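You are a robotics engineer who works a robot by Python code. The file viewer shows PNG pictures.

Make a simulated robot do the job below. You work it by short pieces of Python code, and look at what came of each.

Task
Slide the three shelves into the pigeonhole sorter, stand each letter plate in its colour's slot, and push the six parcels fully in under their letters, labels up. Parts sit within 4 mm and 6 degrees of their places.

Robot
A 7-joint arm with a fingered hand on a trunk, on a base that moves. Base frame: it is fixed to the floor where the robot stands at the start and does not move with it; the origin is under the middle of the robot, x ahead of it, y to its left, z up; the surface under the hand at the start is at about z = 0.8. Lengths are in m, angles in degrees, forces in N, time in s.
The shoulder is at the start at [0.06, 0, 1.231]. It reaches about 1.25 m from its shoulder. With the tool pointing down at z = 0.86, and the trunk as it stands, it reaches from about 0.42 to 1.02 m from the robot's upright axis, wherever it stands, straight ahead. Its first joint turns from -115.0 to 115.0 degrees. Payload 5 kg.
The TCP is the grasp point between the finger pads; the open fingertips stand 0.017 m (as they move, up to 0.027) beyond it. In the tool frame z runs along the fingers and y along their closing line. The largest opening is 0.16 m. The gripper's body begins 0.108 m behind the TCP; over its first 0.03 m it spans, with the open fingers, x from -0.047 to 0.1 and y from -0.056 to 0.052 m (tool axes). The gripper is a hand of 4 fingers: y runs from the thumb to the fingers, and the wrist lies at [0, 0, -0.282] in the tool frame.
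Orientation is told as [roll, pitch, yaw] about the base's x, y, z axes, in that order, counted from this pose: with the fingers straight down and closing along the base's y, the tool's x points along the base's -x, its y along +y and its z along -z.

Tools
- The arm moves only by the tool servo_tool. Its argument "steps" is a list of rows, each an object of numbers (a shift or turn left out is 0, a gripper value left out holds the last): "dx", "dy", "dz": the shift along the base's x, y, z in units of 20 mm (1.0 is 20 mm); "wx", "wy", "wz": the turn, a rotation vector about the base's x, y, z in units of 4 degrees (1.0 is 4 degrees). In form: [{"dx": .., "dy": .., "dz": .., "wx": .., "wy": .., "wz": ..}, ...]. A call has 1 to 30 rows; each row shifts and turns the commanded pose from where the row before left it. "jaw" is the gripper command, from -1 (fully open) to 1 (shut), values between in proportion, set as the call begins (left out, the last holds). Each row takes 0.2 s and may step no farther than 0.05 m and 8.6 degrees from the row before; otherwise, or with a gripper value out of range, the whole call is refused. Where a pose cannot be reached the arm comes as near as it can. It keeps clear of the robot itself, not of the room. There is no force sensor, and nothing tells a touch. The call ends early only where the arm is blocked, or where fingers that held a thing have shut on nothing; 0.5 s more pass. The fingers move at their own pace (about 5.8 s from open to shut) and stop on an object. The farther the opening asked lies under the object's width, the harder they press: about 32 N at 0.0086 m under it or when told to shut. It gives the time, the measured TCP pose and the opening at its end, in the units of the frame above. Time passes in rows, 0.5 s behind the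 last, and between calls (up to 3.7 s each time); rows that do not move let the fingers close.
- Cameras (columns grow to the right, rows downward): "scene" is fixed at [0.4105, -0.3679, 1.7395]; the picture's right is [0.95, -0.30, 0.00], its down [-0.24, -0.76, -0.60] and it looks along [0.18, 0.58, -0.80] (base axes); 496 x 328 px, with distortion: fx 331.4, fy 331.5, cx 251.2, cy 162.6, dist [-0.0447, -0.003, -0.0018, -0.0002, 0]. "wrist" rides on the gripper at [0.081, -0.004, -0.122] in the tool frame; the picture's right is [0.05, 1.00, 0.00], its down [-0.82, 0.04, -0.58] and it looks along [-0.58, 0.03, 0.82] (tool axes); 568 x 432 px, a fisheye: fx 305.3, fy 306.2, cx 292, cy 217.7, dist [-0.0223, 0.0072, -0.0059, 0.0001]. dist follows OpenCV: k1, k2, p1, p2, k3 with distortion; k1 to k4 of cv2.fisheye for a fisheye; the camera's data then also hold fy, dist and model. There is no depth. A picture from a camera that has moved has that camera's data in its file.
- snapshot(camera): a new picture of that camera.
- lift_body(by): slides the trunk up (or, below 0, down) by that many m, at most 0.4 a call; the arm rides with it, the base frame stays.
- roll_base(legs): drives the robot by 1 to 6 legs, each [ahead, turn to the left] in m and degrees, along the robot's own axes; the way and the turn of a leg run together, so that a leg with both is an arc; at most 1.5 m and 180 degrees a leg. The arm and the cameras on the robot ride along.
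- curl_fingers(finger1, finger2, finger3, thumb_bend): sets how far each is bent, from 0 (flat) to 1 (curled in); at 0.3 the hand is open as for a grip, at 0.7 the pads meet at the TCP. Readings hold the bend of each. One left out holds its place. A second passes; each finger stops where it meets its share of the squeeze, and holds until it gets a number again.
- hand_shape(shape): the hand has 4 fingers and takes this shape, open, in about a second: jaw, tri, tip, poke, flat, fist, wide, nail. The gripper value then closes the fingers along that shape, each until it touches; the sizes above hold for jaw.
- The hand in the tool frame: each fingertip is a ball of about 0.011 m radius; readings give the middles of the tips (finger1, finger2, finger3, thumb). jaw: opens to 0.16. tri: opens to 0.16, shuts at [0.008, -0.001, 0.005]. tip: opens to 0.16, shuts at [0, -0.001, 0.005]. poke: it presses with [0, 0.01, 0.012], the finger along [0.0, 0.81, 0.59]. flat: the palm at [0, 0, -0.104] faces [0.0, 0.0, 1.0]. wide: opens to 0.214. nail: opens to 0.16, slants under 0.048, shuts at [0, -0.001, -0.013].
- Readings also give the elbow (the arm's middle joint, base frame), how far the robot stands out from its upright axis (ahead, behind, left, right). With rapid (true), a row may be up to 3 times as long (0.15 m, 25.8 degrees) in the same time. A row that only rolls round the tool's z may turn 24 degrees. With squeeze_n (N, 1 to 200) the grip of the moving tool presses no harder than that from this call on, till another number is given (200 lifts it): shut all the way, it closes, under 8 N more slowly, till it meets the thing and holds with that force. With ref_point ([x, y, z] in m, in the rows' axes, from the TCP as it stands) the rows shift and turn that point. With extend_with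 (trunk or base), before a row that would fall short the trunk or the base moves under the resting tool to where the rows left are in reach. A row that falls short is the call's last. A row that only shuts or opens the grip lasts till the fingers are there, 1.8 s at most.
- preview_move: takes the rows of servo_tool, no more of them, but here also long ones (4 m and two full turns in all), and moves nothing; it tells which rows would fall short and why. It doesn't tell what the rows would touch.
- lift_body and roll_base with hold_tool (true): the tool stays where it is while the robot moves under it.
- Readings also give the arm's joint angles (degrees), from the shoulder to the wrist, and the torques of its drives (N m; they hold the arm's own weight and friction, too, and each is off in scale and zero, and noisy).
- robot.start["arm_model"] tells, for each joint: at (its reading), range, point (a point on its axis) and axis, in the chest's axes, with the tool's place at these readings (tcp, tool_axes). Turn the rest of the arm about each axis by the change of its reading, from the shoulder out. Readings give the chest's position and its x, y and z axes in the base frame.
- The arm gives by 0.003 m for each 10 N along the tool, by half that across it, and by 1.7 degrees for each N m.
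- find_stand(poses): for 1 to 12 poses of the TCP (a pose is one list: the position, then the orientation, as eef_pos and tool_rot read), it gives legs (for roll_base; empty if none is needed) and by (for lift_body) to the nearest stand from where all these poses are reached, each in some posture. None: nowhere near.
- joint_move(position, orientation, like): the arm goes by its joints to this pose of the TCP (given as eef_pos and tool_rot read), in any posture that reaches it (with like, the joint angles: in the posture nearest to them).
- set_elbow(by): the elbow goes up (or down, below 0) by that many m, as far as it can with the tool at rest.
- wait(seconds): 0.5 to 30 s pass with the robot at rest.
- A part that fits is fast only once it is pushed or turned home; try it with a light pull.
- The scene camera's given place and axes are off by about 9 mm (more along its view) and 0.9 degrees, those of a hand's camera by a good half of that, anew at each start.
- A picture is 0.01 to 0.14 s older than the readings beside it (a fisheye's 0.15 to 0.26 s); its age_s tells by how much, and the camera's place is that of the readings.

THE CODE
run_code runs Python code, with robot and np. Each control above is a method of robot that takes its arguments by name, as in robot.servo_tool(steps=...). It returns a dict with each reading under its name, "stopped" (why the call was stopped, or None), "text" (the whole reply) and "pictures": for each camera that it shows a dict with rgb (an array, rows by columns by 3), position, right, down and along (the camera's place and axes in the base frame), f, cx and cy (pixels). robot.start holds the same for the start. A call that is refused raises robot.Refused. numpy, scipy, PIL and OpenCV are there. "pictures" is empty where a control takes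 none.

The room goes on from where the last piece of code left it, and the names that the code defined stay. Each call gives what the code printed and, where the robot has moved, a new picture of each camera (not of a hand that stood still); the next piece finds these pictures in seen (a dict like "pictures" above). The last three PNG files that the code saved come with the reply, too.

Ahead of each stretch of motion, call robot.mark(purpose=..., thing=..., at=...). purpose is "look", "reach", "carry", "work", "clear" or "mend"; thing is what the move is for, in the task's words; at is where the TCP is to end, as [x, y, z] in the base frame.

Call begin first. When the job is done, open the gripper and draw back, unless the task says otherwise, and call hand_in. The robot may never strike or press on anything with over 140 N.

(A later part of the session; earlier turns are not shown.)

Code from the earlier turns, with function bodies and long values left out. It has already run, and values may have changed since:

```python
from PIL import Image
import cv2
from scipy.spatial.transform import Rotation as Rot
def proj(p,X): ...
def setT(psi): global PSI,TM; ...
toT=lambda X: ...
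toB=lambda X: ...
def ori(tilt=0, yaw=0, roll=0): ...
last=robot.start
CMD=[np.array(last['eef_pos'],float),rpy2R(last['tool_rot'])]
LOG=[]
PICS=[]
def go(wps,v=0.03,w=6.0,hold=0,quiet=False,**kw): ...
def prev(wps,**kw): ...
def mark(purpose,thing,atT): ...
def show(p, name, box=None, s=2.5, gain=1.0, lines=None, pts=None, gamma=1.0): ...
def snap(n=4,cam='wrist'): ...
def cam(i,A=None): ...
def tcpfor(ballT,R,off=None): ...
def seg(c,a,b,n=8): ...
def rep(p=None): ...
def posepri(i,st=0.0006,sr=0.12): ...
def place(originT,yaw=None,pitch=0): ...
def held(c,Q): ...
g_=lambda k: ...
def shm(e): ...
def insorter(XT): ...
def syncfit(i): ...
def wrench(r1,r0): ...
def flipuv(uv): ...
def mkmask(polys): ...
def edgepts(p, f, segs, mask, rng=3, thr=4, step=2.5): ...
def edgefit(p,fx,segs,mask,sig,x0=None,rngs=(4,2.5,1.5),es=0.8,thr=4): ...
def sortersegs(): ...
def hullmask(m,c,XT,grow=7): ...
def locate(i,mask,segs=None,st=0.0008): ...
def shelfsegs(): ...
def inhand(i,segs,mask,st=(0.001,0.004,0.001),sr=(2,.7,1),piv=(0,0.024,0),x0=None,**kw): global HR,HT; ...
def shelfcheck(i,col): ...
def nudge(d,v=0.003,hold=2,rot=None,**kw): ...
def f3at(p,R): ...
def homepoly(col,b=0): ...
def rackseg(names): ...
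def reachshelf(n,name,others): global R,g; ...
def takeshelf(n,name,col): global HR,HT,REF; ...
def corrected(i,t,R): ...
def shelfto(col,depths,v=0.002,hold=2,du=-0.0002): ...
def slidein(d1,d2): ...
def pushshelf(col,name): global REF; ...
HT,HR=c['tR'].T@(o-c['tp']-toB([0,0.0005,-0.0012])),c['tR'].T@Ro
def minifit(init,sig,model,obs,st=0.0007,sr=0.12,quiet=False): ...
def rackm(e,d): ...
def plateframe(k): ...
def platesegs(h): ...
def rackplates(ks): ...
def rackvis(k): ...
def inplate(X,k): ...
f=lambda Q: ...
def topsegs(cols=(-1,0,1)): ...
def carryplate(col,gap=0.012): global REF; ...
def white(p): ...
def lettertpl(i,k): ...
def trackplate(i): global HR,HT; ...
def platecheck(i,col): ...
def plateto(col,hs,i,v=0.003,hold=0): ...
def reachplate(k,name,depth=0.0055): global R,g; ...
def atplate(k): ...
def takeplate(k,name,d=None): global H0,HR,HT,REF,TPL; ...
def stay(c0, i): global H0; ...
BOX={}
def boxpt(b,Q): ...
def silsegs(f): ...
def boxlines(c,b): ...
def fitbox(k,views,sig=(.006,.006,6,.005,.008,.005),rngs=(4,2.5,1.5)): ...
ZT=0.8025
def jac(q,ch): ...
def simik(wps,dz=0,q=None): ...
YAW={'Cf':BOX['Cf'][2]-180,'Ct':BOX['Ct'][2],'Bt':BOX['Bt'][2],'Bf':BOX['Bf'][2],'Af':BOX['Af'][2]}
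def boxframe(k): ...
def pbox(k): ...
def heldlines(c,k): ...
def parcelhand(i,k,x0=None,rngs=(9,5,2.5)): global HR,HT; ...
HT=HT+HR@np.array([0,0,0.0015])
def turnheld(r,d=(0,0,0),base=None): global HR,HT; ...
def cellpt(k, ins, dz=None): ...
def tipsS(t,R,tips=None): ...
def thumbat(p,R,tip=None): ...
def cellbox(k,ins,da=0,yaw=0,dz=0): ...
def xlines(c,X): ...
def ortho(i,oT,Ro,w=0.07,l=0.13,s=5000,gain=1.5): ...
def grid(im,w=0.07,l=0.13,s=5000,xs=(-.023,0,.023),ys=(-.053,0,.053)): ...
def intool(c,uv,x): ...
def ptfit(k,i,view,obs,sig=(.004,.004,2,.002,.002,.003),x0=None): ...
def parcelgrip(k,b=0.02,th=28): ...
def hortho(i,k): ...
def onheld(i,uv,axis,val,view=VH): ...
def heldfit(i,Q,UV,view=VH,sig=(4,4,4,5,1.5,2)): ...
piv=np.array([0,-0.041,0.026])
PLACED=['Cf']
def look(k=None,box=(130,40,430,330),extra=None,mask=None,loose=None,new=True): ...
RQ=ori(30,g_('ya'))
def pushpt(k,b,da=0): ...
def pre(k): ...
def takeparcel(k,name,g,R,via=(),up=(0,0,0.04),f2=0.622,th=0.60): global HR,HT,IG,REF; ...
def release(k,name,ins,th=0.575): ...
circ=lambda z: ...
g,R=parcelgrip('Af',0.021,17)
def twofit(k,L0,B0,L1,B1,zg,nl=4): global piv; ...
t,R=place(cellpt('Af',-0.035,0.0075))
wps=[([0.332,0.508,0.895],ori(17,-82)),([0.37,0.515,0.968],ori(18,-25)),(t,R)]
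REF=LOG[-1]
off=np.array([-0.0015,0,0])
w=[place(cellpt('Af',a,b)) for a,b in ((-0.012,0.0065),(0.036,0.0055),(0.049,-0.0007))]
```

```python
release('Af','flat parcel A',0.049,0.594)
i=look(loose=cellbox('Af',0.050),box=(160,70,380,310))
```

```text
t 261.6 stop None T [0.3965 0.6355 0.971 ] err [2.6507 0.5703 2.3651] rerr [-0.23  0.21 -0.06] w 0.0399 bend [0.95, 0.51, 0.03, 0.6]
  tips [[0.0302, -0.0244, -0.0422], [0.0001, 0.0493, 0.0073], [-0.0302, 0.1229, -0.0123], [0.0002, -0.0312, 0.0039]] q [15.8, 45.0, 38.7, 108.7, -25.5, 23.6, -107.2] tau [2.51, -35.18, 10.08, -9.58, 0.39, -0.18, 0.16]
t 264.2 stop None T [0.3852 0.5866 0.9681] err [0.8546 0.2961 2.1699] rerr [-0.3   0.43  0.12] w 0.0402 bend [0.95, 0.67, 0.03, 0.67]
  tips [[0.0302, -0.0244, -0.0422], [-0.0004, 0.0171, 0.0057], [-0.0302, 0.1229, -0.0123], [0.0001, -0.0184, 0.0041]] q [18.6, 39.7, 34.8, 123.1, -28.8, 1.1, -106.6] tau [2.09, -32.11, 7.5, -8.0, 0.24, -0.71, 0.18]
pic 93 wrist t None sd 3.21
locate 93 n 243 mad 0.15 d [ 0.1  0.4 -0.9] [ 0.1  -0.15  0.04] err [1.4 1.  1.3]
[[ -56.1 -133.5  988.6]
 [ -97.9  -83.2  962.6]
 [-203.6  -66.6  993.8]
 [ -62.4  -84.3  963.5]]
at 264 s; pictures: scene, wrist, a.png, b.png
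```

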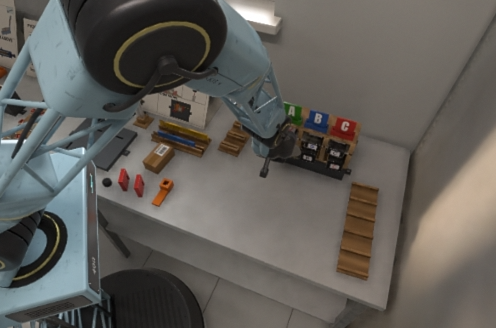

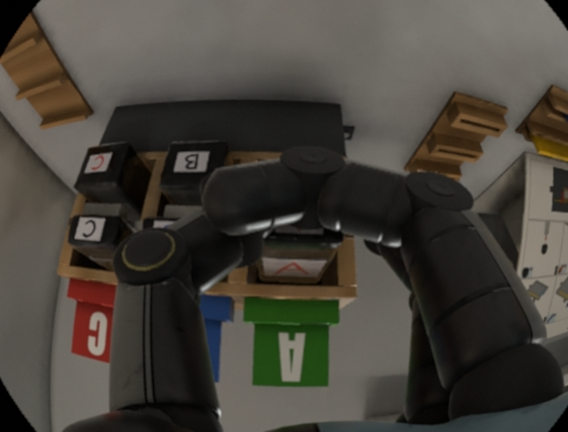

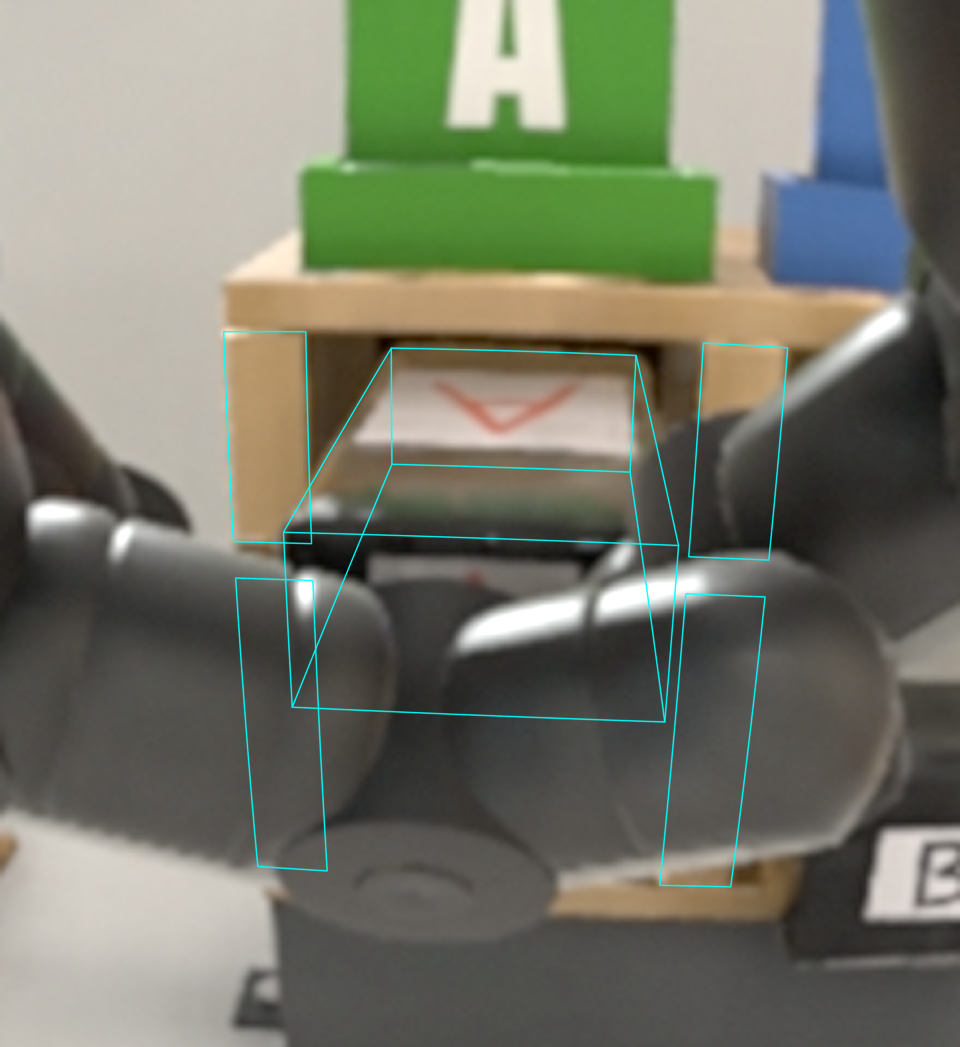

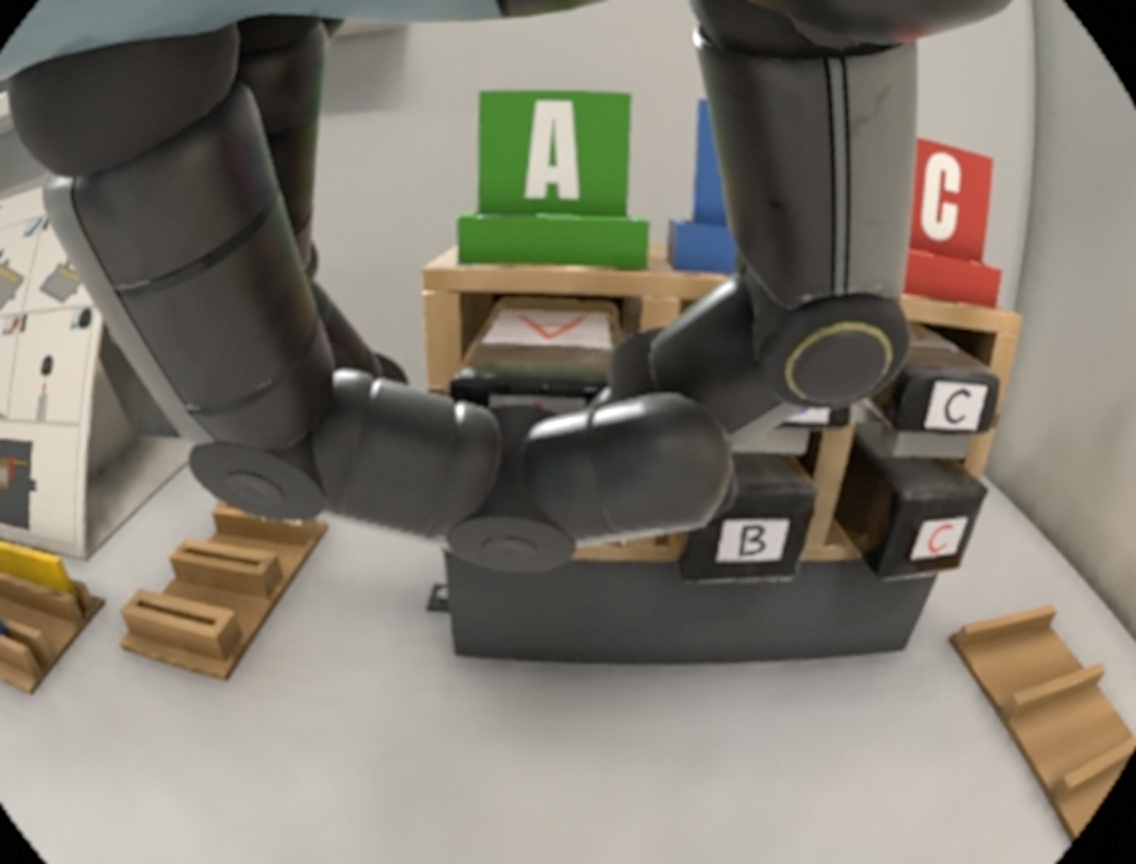

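```python
mark('work','flat parcel A',pushpt('Af',-0.036));REF=LOG[-1]
go([(pushpt('Af',-0.076,-0.001)-[0,0,0.0015],RQ),(pushpt('Af',-0.0355,-0.0005)-[0,0,0.001],RQ)],v=0.007,hold=1);print(wrench(LOG[-1],REF))
i=look(loose=cellbox('Af',0.085),box=(160,70,380,310));PLACED.append('Af')
# which earlier pictures saw the hidden parcel?
A=toB([0.60,0.81,0.83]);good=[]
for j,p in enumerate(PICS):
    if p['cam']!='wrist': continue
    c=cam(j);o=toT(c['position']);f=(0.766-o[1])/(0.81-o[1]);x=o+f*(toT(A)-o);f2=(0.674-o[1])/(0.81-o[1]);x2=o+f2*(toT(A)-o)
    if min(x[0],x2[0])>0.594: good.append((j,o.round(3),proj(c,A)[0].round()))
for q in good: print(q)
```

```text
t 266.3 stop None T [0.386  0.6295 0.967 ] err [ 1.0733 -6.3305  2.0699] rerr [-0.8   0.61 -0.28] w 0.0403 bend [0.95, 0.67, 0.03, 0.67]
  tips [[0.0302, -0.0244, -0.0422], [-0.0004, 0.0171, 0.0057], [-0.0302, 0.1229, -0.0123], [-0.0002, -0.0182, 0.004]] q [13.6, 41.3, 33.1, 118.0, -27.8, 3.7, -104.5] tau [-1.35, -36.19, 12.92, -14.76, 0.11, -3.35, 0.08]
[-0.1  8.7  5.7]
pic 94 wrist t None sd 4.08
locate 94 n 340 mad 0.14 d [-1.1 -0.1 -0.2] [ 0.05 -0.14  0.24] err [ 0.3 -6.8  1.7]
[[ -56.4  -91.6  988.4]
 [ -98.   -41.4  962. ]
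 [-203.5  -24.1  993.2]
 [ -62.7  -42.5  963.1]]
(5, array([0.708, 0.252, 0.971]), array([309., 322.]))
(6, array([0.709, 0.251, 0.972]), array([309., 324.]))
(7, array([0.709, 0.251, 0.972]), array([310., 324.]))
(8, array([0.71 , 0.272, 0.928]), array([319., 335.]))
(9, array([0.707, 0.272, 0.906]), array([317., 346.]))
(10, array([0.708, 0.272, 0.906]), array([318., 347.]))
(11, array([0.707, 0.272, 0.941]), array([318., 328.]))
(16, array([0.713, 0.296, 0.942]), array([310., 340.]))
(17, array([0.714, 0.297, 0.916]), array([312., 354.]))
(18, array([0.713, 0.275, 0.911]), array([317., 355.]))
(19, array([0.713, 0.275, 0.94 ]), array([317., 339.]))
(24, array([0.625, 0.5  , 1.022]), array([300., 229.]))
(25, array([0.625, 0.503, 1.022]), array([298., 229.]))
(26, array([0.628, 0.505, 1.022]), array([297., 229.]))
(27, array([0.698, 0.394, 0.911]), array([333., 341.]))
(32, array([0.693, 0.514, 0.91 ]), array([347., 320.]))
at 266 s; pictures: scene, wrist, a.png, b.png
```

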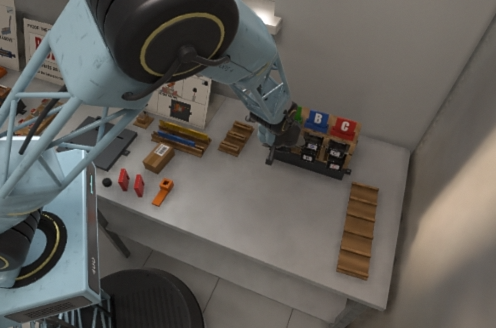

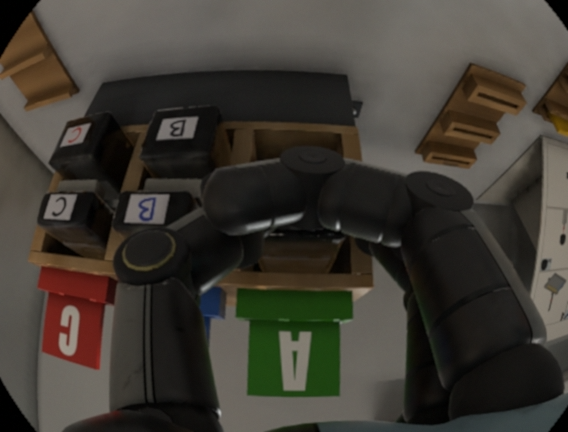

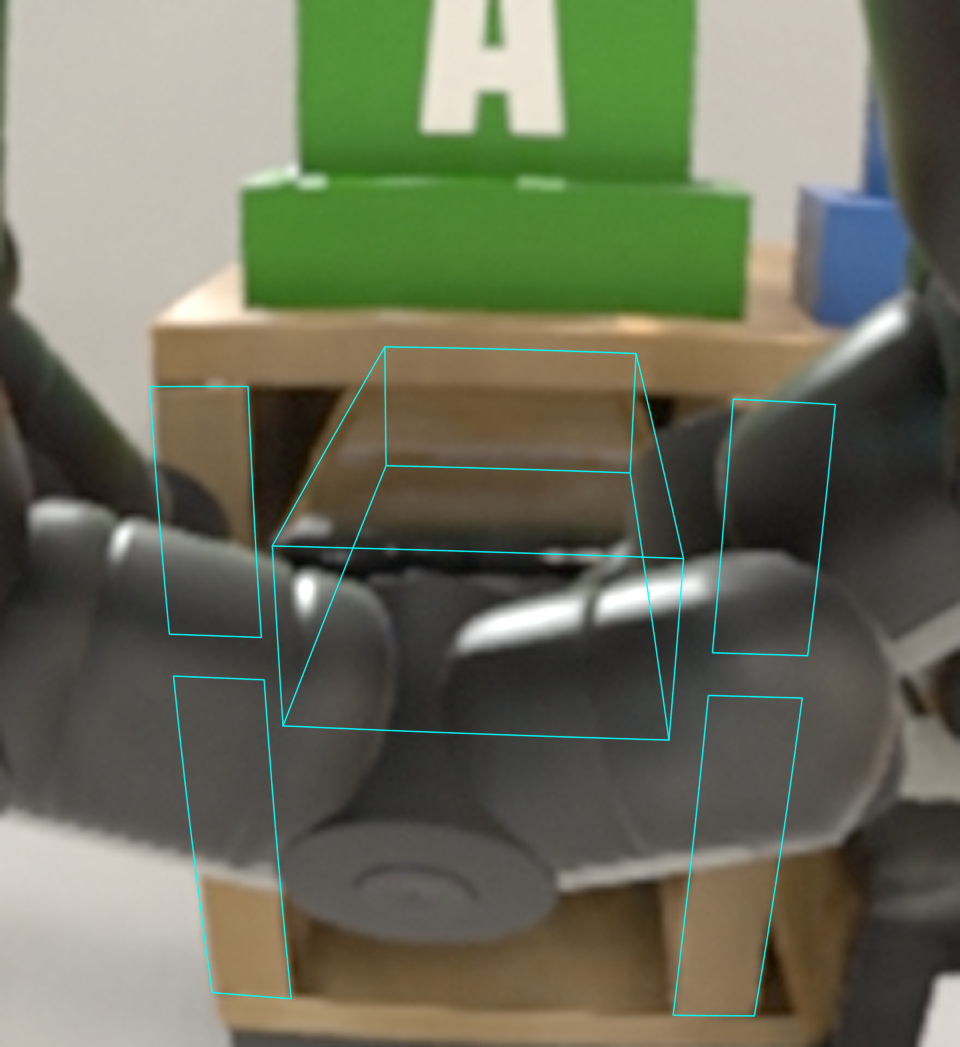

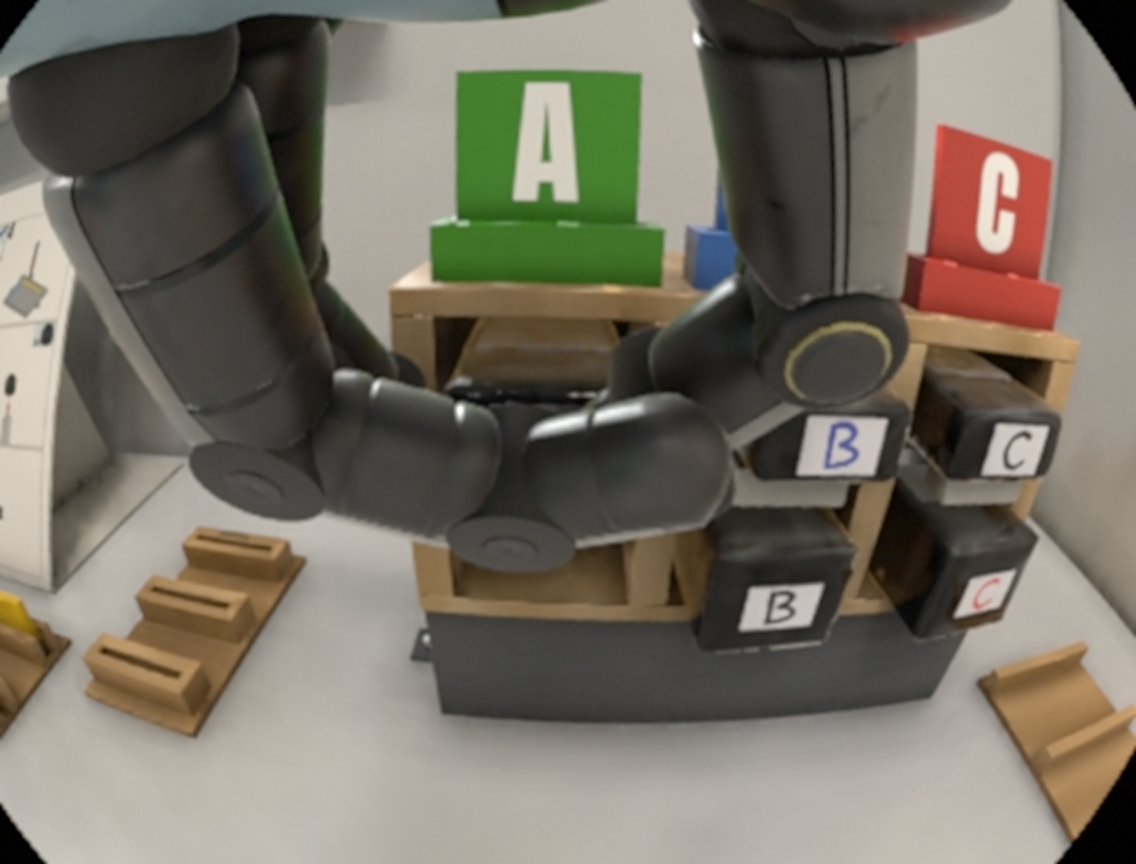

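```python
ims=[]
for j in (32,27,16,5,0,1):
    c=cam(j);uv=np.array([567,431])-proj(c,toB([0.59,0.81,0.83]))[0]
    hw=50 if j in(32,) else 33
    show(PICS[j],'t.png',(uv[0]-hw,uv[1]-hw,uv[0]+hw,uv[1]+hw),500/(2*hw),gain=1.5,gamma=0.7,lines=boxlines(c,BOX['At']))
    ims.append(cv2.resize(np.array(Image.open('t.png')),(500,500)))
Image.fromarray(np.vstack([np.hstack(ims[:3]),np.hstack(ims[3:])])).save('a.png')
show(PICS[32],'b.png',None,2,gain=1.4,gamma=0.75)
show(PICS[0],'c.png',None,2,gain=1.4,gamma=0.75)
print(BOX['At'],toT(cam(0)['position']),toT(cam(1)['position']),toT([0.06,0,1.231]))
```

```text
[ 0.551  0.825 76.     0.05   0.11   0.042] [0.0107 0.5763 1.3468] [0.3354 0.4806 1.1846] [0.0461 0.0384 1.231 ]
at 266 s; pictures: a.png, b.png, c.png
```

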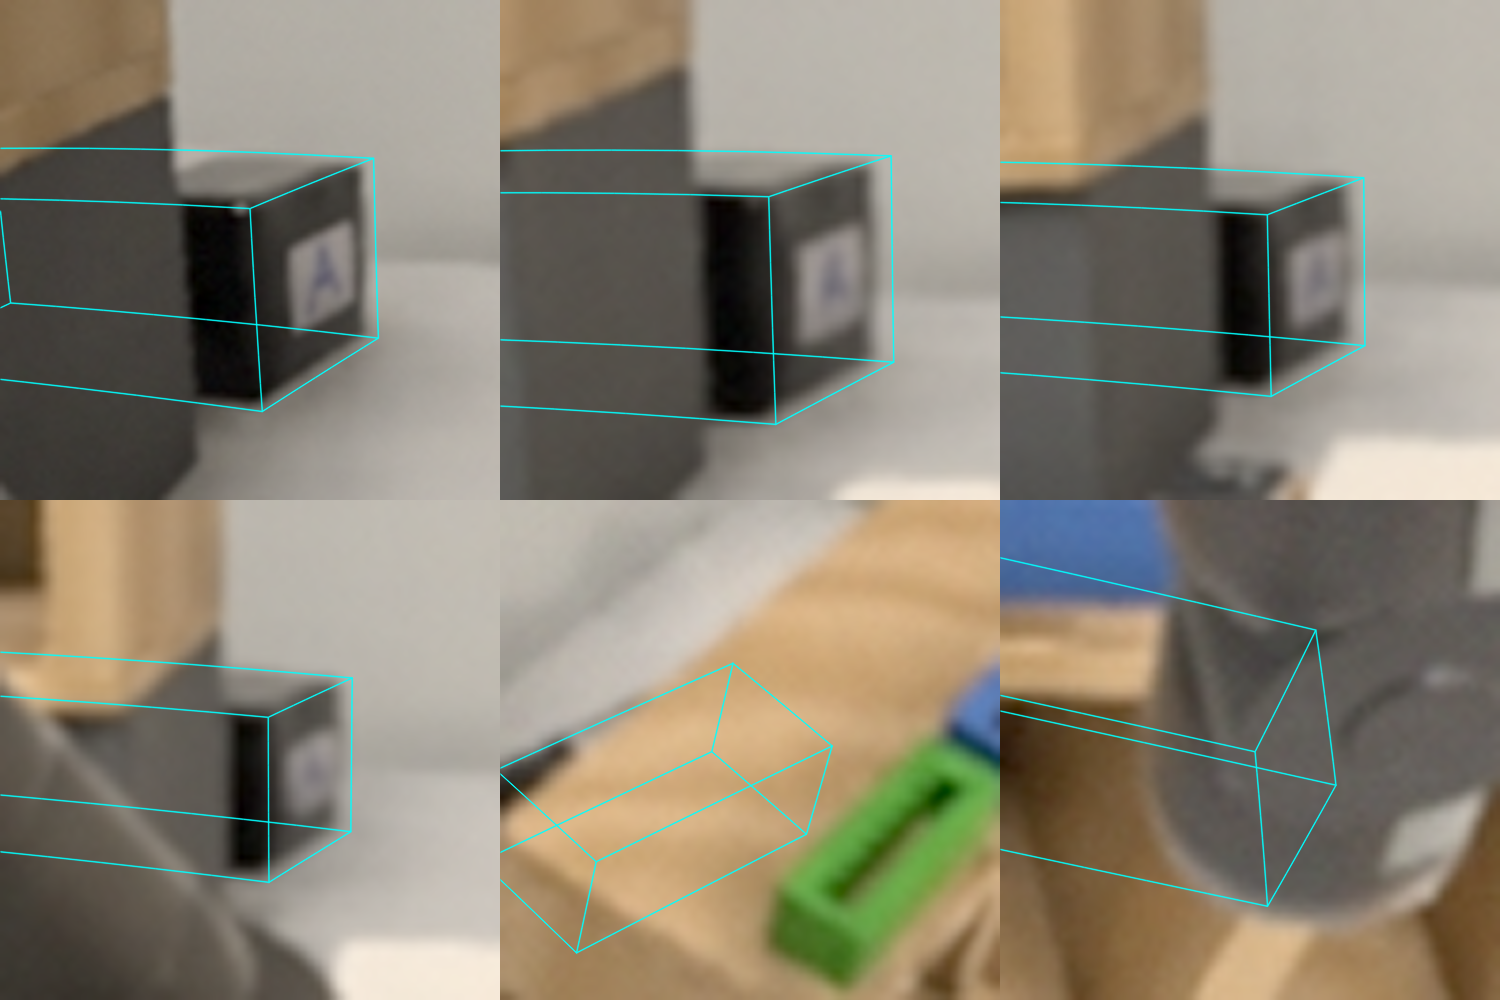

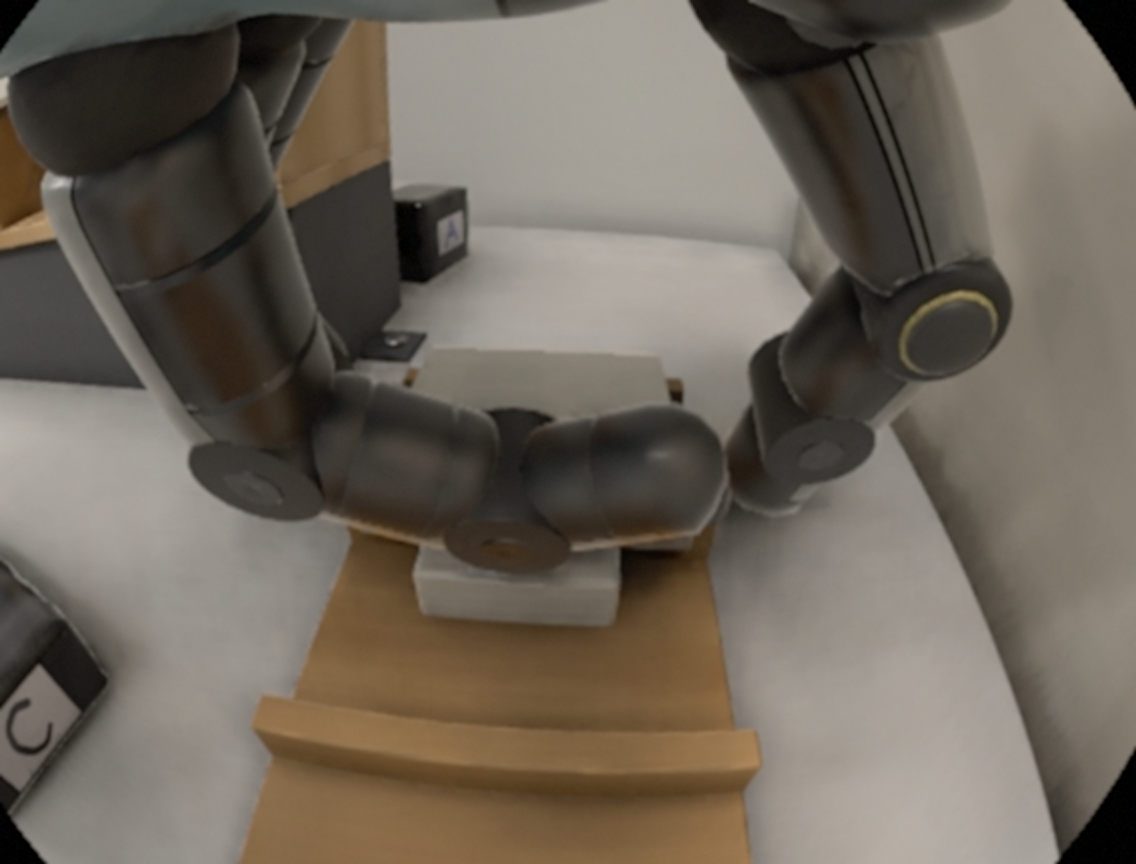

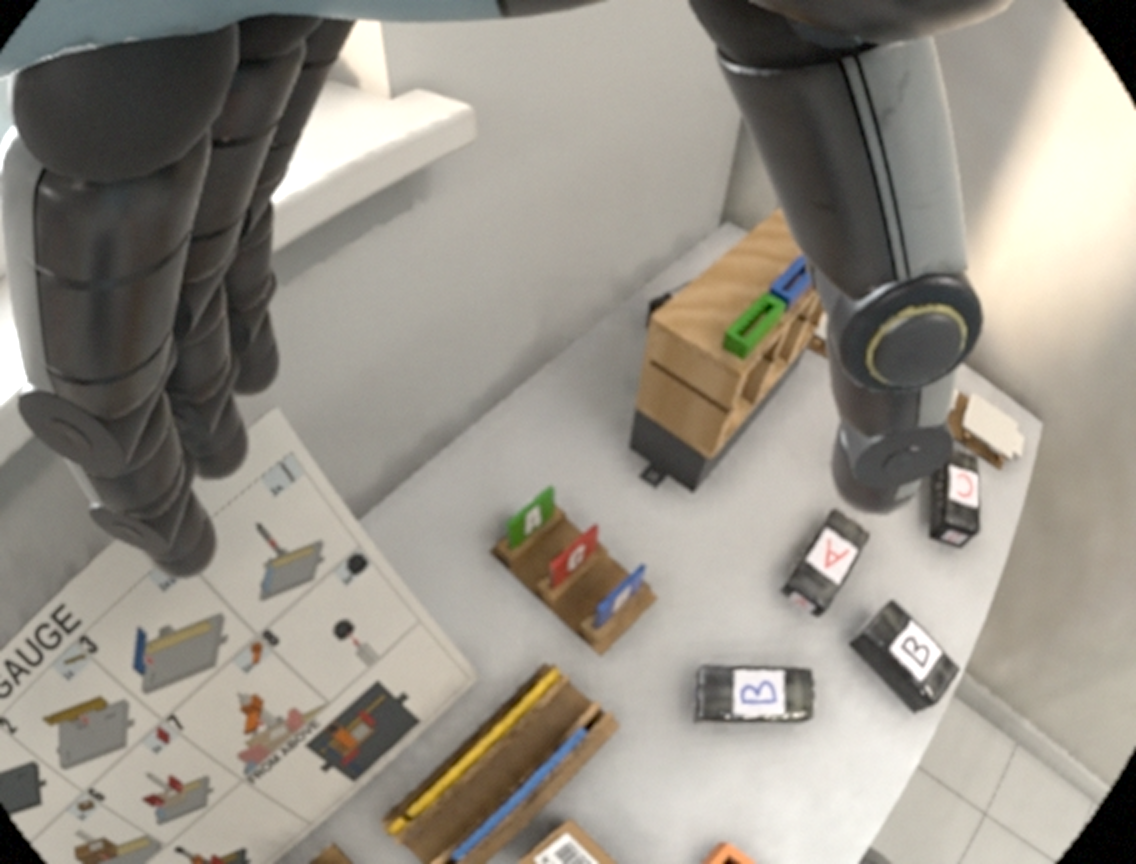

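```python
def handcloud(f2y=0.017,f3=(0.123,-0.0125),thy=-0.018):
    S=[]
    def chain(pts,r,nm):
        for a,b in zip(pts[:-1],pts[1:]):
            for f in np.linspace(0,1,4): S.append((np.array(a)*(1-f)+np.array(b)*f,r,nm))
    chain([(.03,.04,-.104),(.03,.036,-.05),(.03,0,-.032),(.03,-.025,-.04)],.017,'f1')
    chain([(0,.04,-.104),(0,.05+f2y*.25,-.055),(0,.022+f2y*.75,-.018),(0,f2y,.006)],.014,'f2')
    chain([(-.03,.04,-.104),(-.03,.05+f3[0]*.28,-.06),(-.03,.022+f3[0]*.72,f3[1]-.022),(-.03,f3[0],f3[1])],.014,'f3')
    chain([(0,-.04,-.11),(0,-.049+thy*.38,-.056)],.019,'th');chain([(0,-.049+thy*.38,-.056),(0,-.018+thy*.72,-.02),(0,thy,.004)],.014,'tht')
    for x in (-.04,0,.04):
        for y in (-.047,0,.047):
            for z in (-.114,-.157): S.append((np.array([x,y,z]),.012,'palm'))
    chain([(.06,0,-.135),(.085,-.004,-.125)],.025,'cam')
    chain([(0,0,-.18),(0,0,-.25)],.05,'flange');S.append((np.array([0,0,-.282]),.07,'wrist'))
    return S
OBS={'sorter':((.339,.6737,0),(.593,.767,.995)),'plates':((.35,.68,0),(.582,.705,1.063)),'parcels':((.36,.647,.879),(.573,.68,.975)),'rack':((.63,.365,0),(.735,.69,.817)),'rwall':((.81,-1,0),(2,2,2)),'bwall':((-1,.91,0),(2,2,2)),'table':((-1,.316,0),(2,2,ZT))}
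def clear(wps,S,start=None,n=10,lim=0.035):
    P=[start or (toT(CMD[0]),CMD[1])]+[(np.array(a,float),b) for a,b in wps];Q=np.array([s[0] for s in S]);r=np.array([s[1] for s in S])
    for j in range(len(P)-1):
        best={}
        for f in np.linspace(0,1,n):
            t=P[j][0]*(1-f)+P[j+1][0]*f;R=Rot.from_rotvec(f*Rot.from_matrix(P[j+1][1]@P[j][1].T).as_rotvec()).as_matrix()@P[j][1];X=t+toT(Q@R.T)
            for k,(lo,hi) in OBS.items():
                d=np.linalg.norm(X-np.clip(X,lo,hi),axis=1)-r;m=d.argmin()
                if d[m]<lim and (k not in best or d[m]*1000<best[k][0]): best[k]=(round(d[m]*1000),S[m][2],round(float(f),1))
        print(j,P[j+1][0].round(3),best)
F3=np.array(last['fingertips'][2]);ZP=ZT+0.042+0.011
def sw(u,v,z,tilt,yaw,roll=0): R=ori(tilt,yaw,roll);return (tcpfor([u,v,z],R,F3),R)
s=toT(CMD[0])
app=[(s+[0,-0.04,0.003],RQ),([0.60,0.595,1.055],ori(27,0)),([0.685,0.67,1.085],ori(25,0)),([0.683,0.775,1.05],ori(25,0)),sw(.558,.825,1.0,25,0),sw(.556,.825,ZP+0.03,25,0)]
drag=[sw(.555,.825,ZP-0.004,25,0),sw(.62,.825,ZP-.004,20,-26),sw(.695,.825,ZP-.004,14,-58)]
clear(app+drag,handcloud())
prev(app+drag);simik([(str(j),a,b) for j,(a,b) in enumerate(app+drag)])
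c=cam(32);L=[seg(c,np.array([.81,.91,ZT]),np.array([.81,.91,1.0])),seg(c,np.array([.81,.91,ZT]),np.array([.81,.5,ZT])),seg(c,np.array([.81,.91,ZT]),np.array([.55,.91,ZT]))]
show(PICS[32],'a.png',None,2,gain=1.4,gamma=0.75,lines=L)
c=cam(57);L=[seg(c,np.array([.81,.91,ZT]),np.array([.81,.91,1.3])),seg(c,np.array([.81,.91,ZT]),np.array([.81,.316,ZT])),seg(c,np.array([.81,.91,ZT]),np.array([.55,.91,ZT])),seg(c,np.array([.81,.5,0]),np.array([.81,0.1,0]))]
show(PICS[57],'b.png',None,2.5,gain=1.4,gamma=0.75,lines=L)
```

```text
0 [0.385 0.596 0.968] {'sorter': (21, 'f2', 0.0), 'plates': (27, 'f2', 0.0), 'parcels': (-6, 'f2', 0.0)}
1 [0.6   0.595 1.055] {'parcels': (34, 'f2', 0.0)}
2 [0.685 0.67  1.085] {'plates': (25, 'f3', 0.7)}
3 [0.683 0.775 1.05 ] {'plates': (26, 'f3', 0.2)}
4 [0.681 0.803 0.976] {'sorter': (33, 'f2', 1.0)}
5 [0.679 0.803 0.862] {'sorter': (20, 'f2', 0.8)}
6 [0.678 0.803 0.828] {'sorter': (19, 'f2', 0.7), 'table': (6, 'f2', 1.0), 'plates': (28, 'wrist', 1.0)}
7 [0.72  0.749 0.83 ] {'sorter': (19, 'f2', 0.0), 'plates': (27, 'wrist', 0.2), 'table': (6, 'f2', 0.1), 'rack': (23, 'f1', 1.0), 'rwall': (29, 'th', 1.0)}
8 [0.738 0.707 0.832] {'sorter': (32, 'palm', 0.2), 'plates': (31, 'wrist', 0.1), 'rack': (4, 'tht', 1.0), 'rwall': (26, 'palm', 1.0), 'table': (7, 'f2', 0.0)}
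every row is in reach
fingertips at the last pose, as now bent (base frame): [[0.978, 0.051, 0.869], [1.024, 0.086, 0.829], [1.063, 0.188, 0.855], [1.019, 0.052, 0.831]]
   0 [  17.   40.   34.  122.  -29.    1. -106.]
   1 [  36.   50.   51.   96.  -29.   32. -121.]
   2 [  27.   58.   50.   72.  -29.   47. -124.]
   3 [  15.   66.   47.   55.  -31.   52. -123.]
   4 [  11.   73.   46.   50.  -32.   49. -123.]
   5 [  10.   80.   44.   48.  -34.   44. -125.]
   6 [  10.   83.   44.   46.  -34.   42. -126.]
   7 [  8.  77.  30.  52. -33.  38. -95.]
   8 [  2.  75.  18.  51. -29.  44. -63.]
at 266 s; pictures: scene, wrist, a.png, b.png
```

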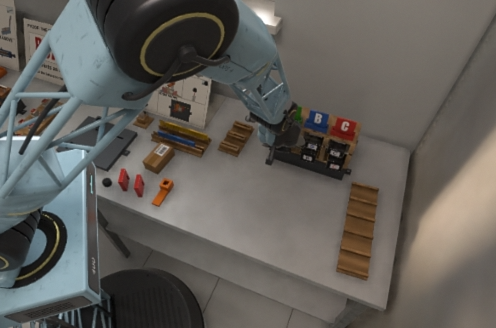

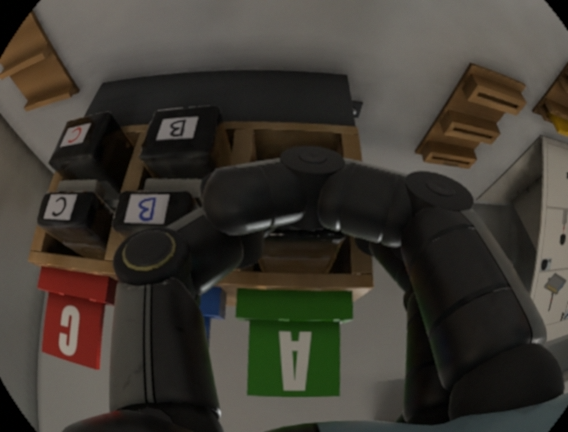

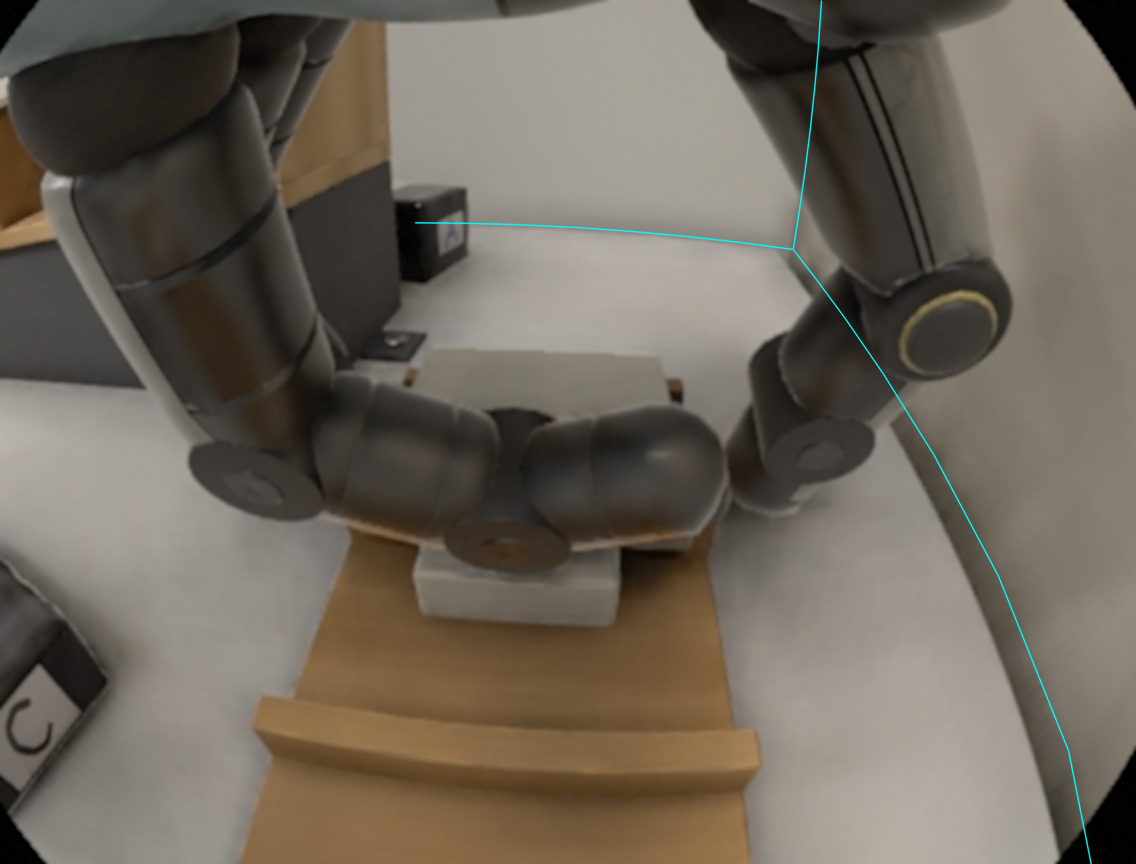

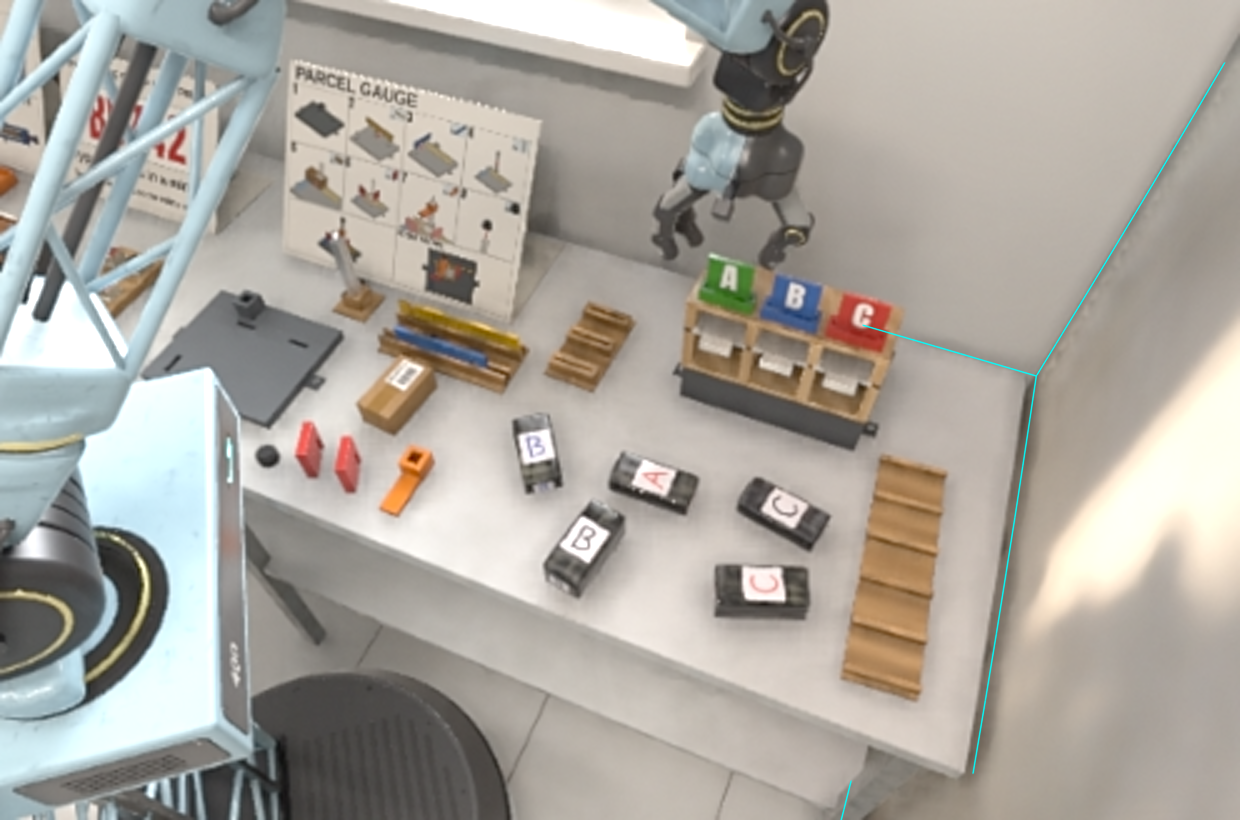

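```python
app=[(s+[0,-0.04,0.003],RQ),([0.60,0.595,1.06],ori(25,0)),([0.685,0.67,1.09],ori(22,0)),([0.686,0.775,1.055],ori(22,0)),sw(.562,.822,1.0,22,0)]
clear(app,handcloud());prev(app)
mark('clear','flat parcel A',app[0][0])
go(app[:1],v=0.02,quiet=True)
mark('reach','tall parcel A',sw(.555,.825,ZP,22,0)[0])
go(app[1:],hold=2)
p=snap();i=len(PICS)-1;posepri(i);c=cam(i)
show(p,'b.png',None,2,gain=1.4,gamma=0.75,lines=boxlines(c,BOX['At']))
uv=np.array([567,431])-proj(c,toB([0.56,0.82,0.83]))[0]
show(p,'a.png',(uv[0]-80,uv[1]-70,uv[0]+80,uv[1]+70),6,gain=1.5,gamma=0.7,lines=boxlines(c,BOX['At']))
```

```text
0 [0.385 0.596 0.968] {'sorter': (21, 'f2', 0.0), 'plates': (27, 'f2', 0.0), 'parcels': (-6, 'f2', 0.0)}
1 [0.6   0.595 1.06 ] {'parcels': (34, 'f2', 0.0)}
2 [0.685 0.67  1.09 ] {'plates': (28, 'f3', 0.6)}
3 [0.686 0.775 1.055] {'plates': (30, 'f3', 0.2)}
4 [0.685 0.799 0.977] {}
every row is in reach
fingertips at the last pose, as now bent (base frame): [[1.029, 0.125, 1.008], [1.027, 0.187, 0.975], [0.959, 0.27, 1.004], [1.053, 0.164, 0.976]]
t 272.3 stop None T [0.686  0.7987 0.9784] err [1.1096 0.0847 1.1175] rerr [-0.4   0.28 -0.19] w 0.0407 bend [0.95, 0.67, 0.03, 0.67]
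  tips [[0.0302, -0.0244, -0.0422], [-0.0006, 0.0164, 0.0058], [-0.0302, 0.1229, -0.0123], [-0.0004, -0.0191, 0.0033]] q [8.8, 72.9, 42.6, 45.6, -29.8, 54.3, -124.2] tau [2.68, -52.94, 9.51, -12.2, 0.54, -0.34, 0.06]
pic 95 wrist t None sd 3.17
at 272 s; pictures: scene, wrist, b.png, a.png
```

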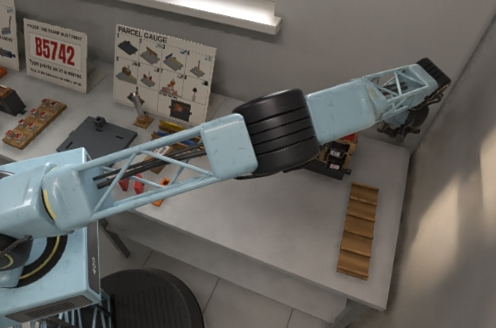

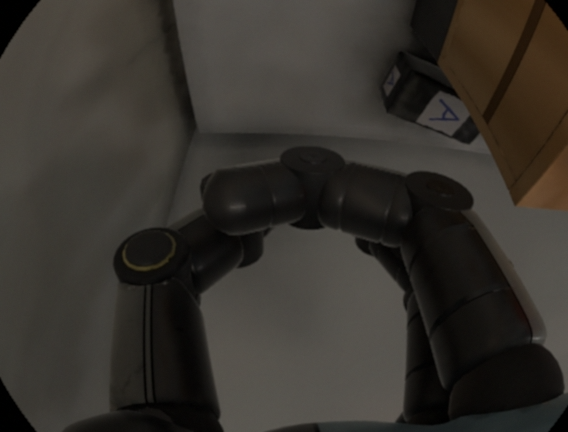

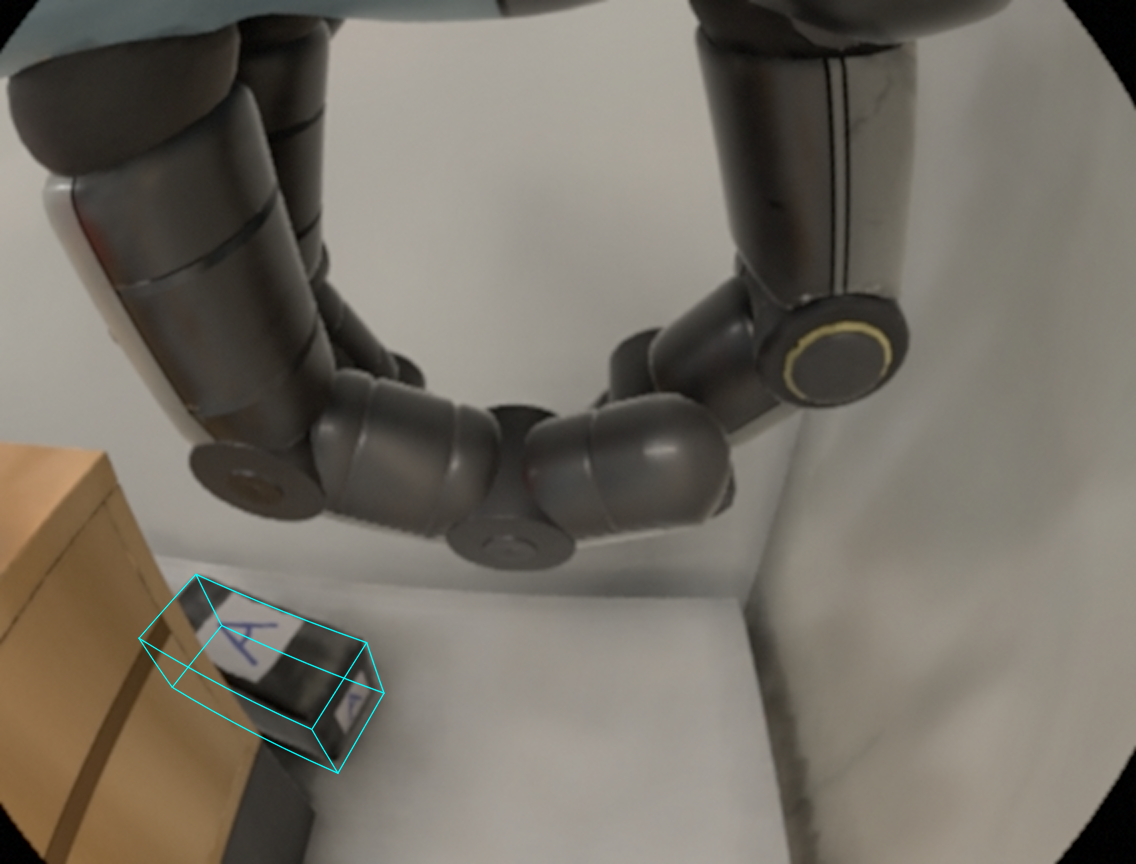

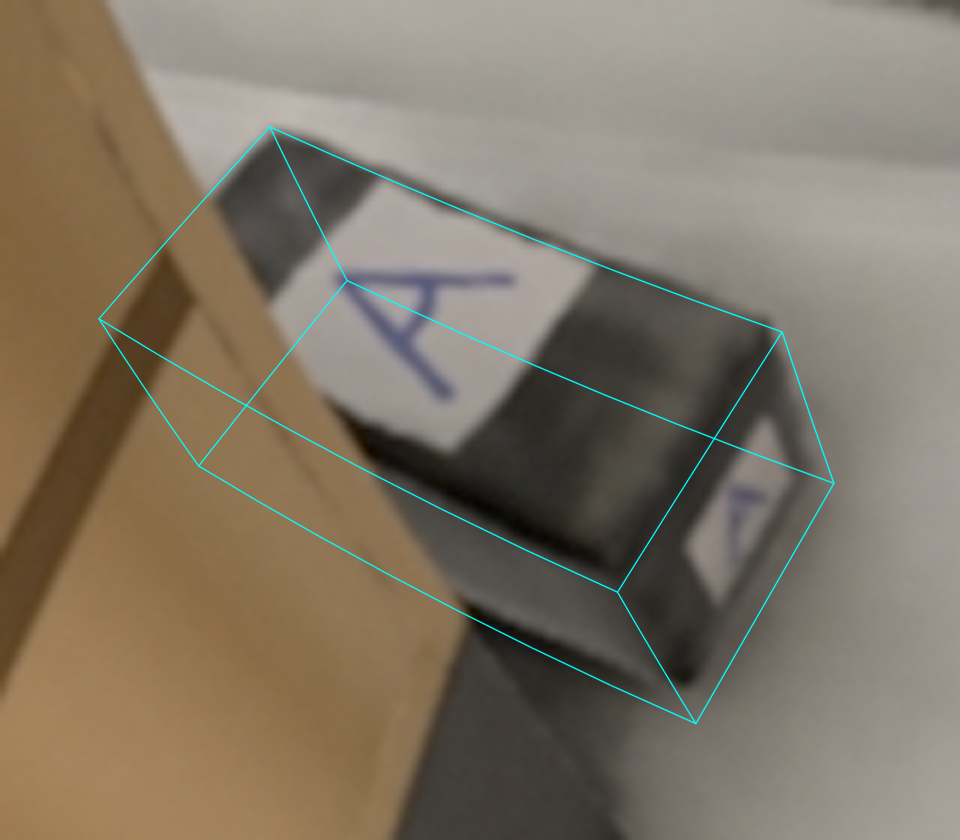

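```python
YAW['At']=77.5;BOX['At'][:3]=[.550,.828,77.5]
dn=[sw(.556,.828,ZP+0.012,22,0),sw(.555,.828,ZP-0.005,22,0)]
clear(dn,handcloud());prev(dn)
go(dn[:1],v=0.025);REF=LOG[-1]
go(dn[1:],v=0.005,hold=2);print(wrench(LOG[-1],REF))
p=snap();i=len(PICS)-1;posepri(i);c=cam(i);rep();print(toT(c['tp']+c['tR']@np.array(last['fingertips'][2])))
show(p,'b.png',None,2,gain=1.5,gamma=0.7,lines=boxlines(c,BOX['At']))
```

```text
0 [0.679 0.805 0.845] {'sorter': (22, 'f2', 1.0), 'table': (23, 'f2', 1.0)}
1 [0.678 0.805 0.828] {'sorter': (21, 'f2', 0.6), 'table': (6, 'f2', 1.0), 'plates': (29, 'wrist', 1.0)}
every row is in reach
fingertips at the last pose, as now bent (base frame): [[1.028, 0.134, 0.859], [1.026, 0.195, 0.825], [0.958, 0.28, 0.854], [1.053, 0.172, 0.827]]
t 274.1 stop None T [0.6781 0.8047 0.8469] err [-0.7896  0.1288  2.1175] rerr [-0.5   0.37  0.05] w 0.0407 bend [0.95, 0.67, 0.03, 0.67]
  tips [[0.0302, -0.0244, -0.0422], [-0.0006, 0.0164, 0.0058], [-0.0302, 0.1229, -0.0123], [-0.0004, -0.0191, 0.0033]] q [6.8, 81.8, 40.4, 43.0, -30.7, 47.5, -125.8] tau [2.29, -53.36, 9.36, -11.89, 0.43, -0.38, 0.16]
t 276.0 stop None T [0.6792 0.8032 0.8298] err [ 1.3497 -1.395   2.0175] rerr [-0.5   0.37  0.05] w 0.0407 bend [0.95, 0.67, 0.0, 0.67]
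  tips [[0.0302, -0.0244, -0.0422], [-0.0006, 0.0164, 0.0058], [-0.0298, 0.1271, -0.0173], [-0.0004, -0.0191, 0.0033]] q [6.5, 83.2, 40.2, 41.8, -30.7, 47.1, -126.3] tau [1.74, -53.54, 8.91, -11.55, 0.43, -0.32, 0.06]
[-0.2 -0.  -0.2]
pic 96 wrist t None sd 3.87
est [0.6792 0.8038 0.8307] err [ 1.3 -0.8  2.9] rerr [-0.38  0.36 -0.02] cam-eef [-0.2  1.1  1.8]
[0.5522 0.8251 0.8585]
at 276 s; pictures: scene, wrist, b.png
```

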